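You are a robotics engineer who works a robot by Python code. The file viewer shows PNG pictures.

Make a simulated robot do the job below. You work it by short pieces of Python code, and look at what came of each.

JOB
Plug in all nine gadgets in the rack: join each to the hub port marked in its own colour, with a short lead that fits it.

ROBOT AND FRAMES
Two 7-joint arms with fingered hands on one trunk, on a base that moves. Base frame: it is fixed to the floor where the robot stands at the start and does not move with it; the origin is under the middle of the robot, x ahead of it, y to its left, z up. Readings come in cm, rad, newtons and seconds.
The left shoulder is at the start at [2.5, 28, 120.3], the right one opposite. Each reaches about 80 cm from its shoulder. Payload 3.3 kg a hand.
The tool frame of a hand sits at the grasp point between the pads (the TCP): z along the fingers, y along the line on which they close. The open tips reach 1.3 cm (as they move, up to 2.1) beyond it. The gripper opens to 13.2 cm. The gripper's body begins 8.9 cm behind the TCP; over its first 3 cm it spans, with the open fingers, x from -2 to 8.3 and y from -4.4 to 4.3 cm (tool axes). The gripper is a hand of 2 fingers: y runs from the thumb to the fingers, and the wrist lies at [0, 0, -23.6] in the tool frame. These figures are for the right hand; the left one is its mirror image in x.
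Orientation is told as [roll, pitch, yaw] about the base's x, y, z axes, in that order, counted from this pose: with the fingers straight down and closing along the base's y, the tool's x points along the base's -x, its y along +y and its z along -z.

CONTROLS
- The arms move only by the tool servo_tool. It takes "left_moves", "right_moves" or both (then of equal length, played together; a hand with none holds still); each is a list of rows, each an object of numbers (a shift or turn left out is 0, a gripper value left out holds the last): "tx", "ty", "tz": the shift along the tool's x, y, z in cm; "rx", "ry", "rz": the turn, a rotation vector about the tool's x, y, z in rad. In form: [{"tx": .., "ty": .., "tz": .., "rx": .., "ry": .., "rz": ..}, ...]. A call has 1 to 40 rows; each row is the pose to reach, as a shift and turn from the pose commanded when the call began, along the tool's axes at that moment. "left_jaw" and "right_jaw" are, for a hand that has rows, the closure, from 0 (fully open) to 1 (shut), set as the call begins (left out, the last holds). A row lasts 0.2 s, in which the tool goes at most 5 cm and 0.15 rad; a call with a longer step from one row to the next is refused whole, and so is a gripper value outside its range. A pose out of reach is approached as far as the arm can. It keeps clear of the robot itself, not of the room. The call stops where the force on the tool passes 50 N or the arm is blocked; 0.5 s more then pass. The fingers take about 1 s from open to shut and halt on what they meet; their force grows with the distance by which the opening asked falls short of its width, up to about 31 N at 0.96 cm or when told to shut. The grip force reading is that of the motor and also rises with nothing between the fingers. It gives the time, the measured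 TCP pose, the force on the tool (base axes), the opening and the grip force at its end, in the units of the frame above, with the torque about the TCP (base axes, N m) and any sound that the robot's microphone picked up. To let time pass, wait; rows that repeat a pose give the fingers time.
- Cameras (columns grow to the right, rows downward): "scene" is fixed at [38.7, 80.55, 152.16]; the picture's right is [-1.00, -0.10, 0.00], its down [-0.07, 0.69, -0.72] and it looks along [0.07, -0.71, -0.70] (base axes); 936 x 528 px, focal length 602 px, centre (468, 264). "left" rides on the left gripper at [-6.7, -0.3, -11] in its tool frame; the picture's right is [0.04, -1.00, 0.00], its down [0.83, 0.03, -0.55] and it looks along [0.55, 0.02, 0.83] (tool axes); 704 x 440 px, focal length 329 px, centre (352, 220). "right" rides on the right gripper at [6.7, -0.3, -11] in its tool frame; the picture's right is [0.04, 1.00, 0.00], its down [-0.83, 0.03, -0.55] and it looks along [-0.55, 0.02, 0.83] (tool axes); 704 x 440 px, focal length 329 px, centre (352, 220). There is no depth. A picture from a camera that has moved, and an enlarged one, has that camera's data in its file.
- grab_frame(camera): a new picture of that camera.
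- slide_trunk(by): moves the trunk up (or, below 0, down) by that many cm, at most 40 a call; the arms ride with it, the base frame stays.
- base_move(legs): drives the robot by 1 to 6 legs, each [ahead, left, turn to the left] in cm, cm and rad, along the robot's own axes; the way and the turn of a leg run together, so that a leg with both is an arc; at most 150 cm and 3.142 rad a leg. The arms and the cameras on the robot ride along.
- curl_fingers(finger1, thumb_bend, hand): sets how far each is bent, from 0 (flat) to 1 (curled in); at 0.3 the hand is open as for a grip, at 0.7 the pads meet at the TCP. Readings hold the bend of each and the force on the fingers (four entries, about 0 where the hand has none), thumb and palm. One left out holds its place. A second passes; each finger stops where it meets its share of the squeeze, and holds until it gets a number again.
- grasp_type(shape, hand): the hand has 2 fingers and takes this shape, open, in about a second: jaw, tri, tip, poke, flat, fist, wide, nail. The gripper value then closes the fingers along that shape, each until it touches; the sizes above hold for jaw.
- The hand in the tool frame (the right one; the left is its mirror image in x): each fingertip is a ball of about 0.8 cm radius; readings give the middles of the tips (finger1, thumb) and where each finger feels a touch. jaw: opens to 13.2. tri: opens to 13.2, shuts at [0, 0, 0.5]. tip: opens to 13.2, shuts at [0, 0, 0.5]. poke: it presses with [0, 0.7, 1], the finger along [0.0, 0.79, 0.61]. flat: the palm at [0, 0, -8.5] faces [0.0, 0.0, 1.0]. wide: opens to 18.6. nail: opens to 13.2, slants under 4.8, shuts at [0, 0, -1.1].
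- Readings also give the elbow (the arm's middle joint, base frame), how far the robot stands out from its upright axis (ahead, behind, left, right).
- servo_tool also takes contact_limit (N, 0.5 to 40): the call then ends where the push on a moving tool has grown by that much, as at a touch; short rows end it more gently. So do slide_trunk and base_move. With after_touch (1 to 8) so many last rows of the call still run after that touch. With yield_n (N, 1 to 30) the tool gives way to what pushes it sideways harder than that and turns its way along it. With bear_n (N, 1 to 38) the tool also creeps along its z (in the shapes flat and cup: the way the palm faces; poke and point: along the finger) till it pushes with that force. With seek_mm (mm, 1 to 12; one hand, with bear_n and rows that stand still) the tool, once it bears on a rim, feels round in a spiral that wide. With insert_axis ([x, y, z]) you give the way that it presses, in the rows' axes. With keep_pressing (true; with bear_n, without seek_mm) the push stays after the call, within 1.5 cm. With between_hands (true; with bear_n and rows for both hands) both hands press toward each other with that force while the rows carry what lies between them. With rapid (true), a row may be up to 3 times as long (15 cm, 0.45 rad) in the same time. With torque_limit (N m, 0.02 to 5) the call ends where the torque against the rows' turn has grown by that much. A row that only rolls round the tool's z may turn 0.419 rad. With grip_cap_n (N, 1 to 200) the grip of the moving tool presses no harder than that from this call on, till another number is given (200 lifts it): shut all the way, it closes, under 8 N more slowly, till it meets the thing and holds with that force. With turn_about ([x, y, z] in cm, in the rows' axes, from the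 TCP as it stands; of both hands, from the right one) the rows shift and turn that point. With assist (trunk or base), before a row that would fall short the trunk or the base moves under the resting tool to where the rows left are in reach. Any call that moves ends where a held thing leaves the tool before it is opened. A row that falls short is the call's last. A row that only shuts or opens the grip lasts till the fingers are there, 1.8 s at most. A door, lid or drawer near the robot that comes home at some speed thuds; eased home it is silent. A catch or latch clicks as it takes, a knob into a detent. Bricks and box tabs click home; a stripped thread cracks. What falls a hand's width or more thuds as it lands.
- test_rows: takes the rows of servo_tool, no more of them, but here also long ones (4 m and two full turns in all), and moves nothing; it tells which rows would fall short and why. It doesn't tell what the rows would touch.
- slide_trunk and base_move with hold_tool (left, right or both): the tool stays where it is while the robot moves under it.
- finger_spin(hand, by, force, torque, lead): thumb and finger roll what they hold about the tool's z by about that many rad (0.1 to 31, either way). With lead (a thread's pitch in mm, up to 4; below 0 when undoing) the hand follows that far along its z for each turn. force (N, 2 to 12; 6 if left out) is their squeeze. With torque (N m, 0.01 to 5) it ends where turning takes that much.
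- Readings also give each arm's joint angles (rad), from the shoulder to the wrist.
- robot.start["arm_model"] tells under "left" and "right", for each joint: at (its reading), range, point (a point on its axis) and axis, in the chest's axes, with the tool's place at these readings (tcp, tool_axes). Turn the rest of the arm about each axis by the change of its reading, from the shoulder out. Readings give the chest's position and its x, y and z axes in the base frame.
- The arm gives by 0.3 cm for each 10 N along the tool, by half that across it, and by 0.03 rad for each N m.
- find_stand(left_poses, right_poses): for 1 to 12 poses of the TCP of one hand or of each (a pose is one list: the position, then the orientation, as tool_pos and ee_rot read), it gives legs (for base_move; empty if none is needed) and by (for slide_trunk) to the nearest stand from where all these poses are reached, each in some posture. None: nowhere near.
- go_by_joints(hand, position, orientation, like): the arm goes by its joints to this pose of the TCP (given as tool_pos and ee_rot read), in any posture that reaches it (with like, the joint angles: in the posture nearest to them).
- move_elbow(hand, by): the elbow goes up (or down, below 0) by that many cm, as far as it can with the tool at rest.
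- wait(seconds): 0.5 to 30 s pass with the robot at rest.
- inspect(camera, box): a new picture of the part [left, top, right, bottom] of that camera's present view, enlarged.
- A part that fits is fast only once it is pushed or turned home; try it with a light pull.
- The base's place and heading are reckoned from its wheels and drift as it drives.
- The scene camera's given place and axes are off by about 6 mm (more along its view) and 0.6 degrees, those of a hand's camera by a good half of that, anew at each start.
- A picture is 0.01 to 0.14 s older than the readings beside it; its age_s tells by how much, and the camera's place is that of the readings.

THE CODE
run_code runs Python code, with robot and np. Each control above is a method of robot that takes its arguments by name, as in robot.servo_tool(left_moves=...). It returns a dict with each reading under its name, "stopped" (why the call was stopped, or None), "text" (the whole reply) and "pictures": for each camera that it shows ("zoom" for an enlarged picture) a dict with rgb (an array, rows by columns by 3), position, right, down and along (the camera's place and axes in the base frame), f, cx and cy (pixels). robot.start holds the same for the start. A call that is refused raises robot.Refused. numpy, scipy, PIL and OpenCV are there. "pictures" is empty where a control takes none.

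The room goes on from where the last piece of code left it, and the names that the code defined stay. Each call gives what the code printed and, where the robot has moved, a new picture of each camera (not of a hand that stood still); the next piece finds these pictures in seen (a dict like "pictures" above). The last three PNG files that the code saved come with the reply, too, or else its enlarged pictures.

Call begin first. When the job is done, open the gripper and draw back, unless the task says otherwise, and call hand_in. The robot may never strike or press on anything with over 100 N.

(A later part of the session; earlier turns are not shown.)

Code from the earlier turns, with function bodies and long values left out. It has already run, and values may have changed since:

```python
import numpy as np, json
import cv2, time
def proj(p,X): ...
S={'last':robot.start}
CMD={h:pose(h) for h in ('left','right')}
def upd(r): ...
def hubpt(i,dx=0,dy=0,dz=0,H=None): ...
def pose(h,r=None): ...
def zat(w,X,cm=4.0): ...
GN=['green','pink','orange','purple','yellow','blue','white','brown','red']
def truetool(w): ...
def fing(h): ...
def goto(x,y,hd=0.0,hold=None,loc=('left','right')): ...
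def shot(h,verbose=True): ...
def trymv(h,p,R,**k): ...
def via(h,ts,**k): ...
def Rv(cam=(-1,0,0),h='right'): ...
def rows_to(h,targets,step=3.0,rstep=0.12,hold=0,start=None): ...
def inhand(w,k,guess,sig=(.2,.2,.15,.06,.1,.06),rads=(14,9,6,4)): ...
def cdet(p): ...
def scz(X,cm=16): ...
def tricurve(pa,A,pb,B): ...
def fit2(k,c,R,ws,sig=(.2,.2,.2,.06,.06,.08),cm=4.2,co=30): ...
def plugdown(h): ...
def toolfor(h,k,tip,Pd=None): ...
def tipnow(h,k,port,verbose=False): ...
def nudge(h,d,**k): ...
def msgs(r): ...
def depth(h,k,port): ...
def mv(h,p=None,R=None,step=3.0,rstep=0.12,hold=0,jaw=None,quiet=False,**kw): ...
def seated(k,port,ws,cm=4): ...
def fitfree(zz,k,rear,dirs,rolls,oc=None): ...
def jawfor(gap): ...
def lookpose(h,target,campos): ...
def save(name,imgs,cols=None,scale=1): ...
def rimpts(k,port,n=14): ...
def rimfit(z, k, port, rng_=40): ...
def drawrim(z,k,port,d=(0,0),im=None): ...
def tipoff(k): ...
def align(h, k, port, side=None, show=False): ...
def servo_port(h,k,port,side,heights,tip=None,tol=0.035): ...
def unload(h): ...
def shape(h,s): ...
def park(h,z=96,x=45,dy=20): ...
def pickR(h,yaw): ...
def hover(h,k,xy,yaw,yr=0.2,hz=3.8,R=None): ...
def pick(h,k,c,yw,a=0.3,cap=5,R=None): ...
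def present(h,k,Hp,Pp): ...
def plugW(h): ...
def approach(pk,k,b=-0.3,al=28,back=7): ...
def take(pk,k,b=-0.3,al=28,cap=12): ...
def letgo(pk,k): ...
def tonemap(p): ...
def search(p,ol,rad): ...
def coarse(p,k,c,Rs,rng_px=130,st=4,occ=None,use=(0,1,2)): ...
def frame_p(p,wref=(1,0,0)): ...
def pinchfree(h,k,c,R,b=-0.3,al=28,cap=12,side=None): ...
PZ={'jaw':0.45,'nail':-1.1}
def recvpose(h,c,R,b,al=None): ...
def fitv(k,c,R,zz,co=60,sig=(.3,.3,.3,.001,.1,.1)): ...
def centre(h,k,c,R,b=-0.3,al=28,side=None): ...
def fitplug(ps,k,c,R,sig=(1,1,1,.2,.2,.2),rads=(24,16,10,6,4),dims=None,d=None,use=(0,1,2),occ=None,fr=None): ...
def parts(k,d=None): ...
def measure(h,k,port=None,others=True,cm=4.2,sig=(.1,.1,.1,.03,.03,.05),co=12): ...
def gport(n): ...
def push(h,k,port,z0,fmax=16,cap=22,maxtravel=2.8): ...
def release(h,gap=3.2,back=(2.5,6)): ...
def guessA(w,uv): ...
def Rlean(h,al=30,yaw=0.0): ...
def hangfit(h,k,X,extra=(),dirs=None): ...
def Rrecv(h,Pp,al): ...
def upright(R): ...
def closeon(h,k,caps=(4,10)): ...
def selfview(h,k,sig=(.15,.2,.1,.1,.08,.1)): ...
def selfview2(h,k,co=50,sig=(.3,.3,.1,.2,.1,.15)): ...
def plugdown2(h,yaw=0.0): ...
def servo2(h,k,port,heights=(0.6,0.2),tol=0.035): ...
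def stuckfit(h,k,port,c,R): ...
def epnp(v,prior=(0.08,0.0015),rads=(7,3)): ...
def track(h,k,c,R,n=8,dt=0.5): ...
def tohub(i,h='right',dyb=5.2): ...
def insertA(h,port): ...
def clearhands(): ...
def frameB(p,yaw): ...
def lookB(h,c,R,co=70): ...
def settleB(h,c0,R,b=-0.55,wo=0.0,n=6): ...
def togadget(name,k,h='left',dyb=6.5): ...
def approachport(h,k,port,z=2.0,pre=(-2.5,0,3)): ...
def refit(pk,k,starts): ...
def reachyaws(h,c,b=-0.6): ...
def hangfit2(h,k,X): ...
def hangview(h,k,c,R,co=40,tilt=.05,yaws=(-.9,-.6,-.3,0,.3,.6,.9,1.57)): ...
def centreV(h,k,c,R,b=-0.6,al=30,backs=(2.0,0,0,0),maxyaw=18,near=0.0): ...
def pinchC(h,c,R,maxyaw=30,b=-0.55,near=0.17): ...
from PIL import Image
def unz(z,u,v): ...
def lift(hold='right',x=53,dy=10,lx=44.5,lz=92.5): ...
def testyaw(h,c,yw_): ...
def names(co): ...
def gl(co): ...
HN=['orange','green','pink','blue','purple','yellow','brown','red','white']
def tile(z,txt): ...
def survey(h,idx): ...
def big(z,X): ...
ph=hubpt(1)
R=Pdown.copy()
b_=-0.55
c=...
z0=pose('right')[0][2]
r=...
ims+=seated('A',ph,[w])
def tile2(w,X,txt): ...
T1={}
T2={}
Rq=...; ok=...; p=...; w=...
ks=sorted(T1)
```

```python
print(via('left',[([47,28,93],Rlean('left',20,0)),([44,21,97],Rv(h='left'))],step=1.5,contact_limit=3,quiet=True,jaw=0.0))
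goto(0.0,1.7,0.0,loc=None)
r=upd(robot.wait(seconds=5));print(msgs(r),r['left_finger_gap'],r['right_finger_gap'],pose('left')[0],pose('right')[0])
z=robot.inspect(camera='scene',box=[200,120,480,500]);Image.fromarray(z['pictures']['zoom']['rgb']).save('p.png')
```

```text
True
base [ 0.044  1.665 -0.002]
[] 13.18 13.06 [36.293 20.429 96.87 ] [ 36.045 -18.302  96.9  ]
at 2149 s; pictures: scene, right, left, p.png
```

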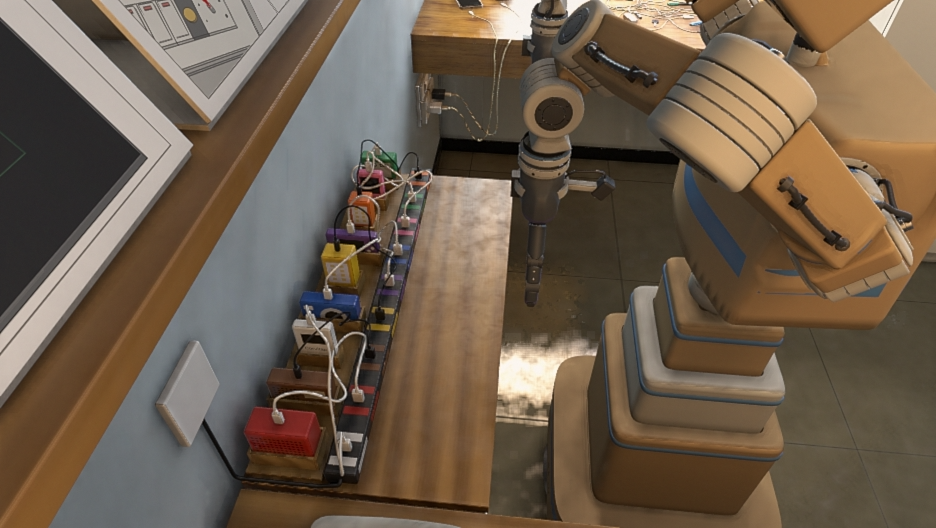

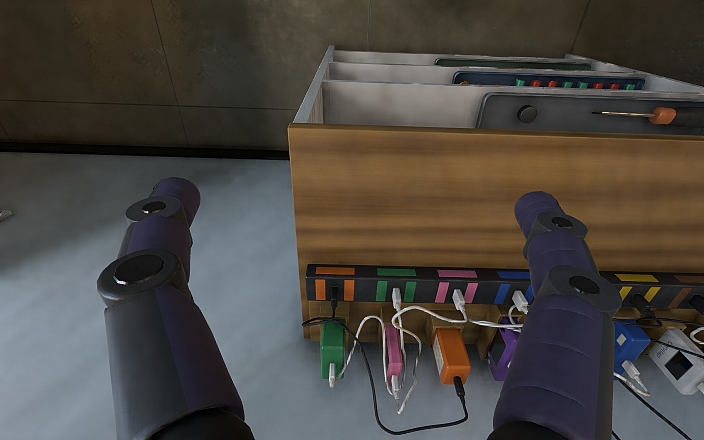

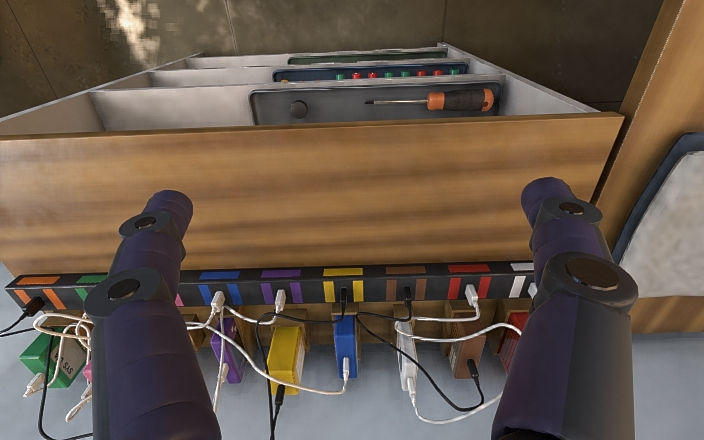

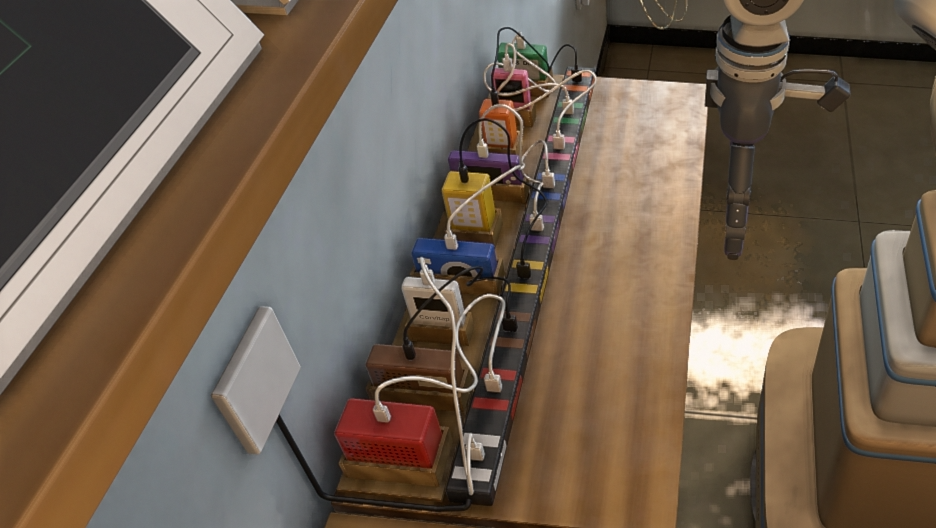

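Request:
hand_in()

```text
Handed in.
```

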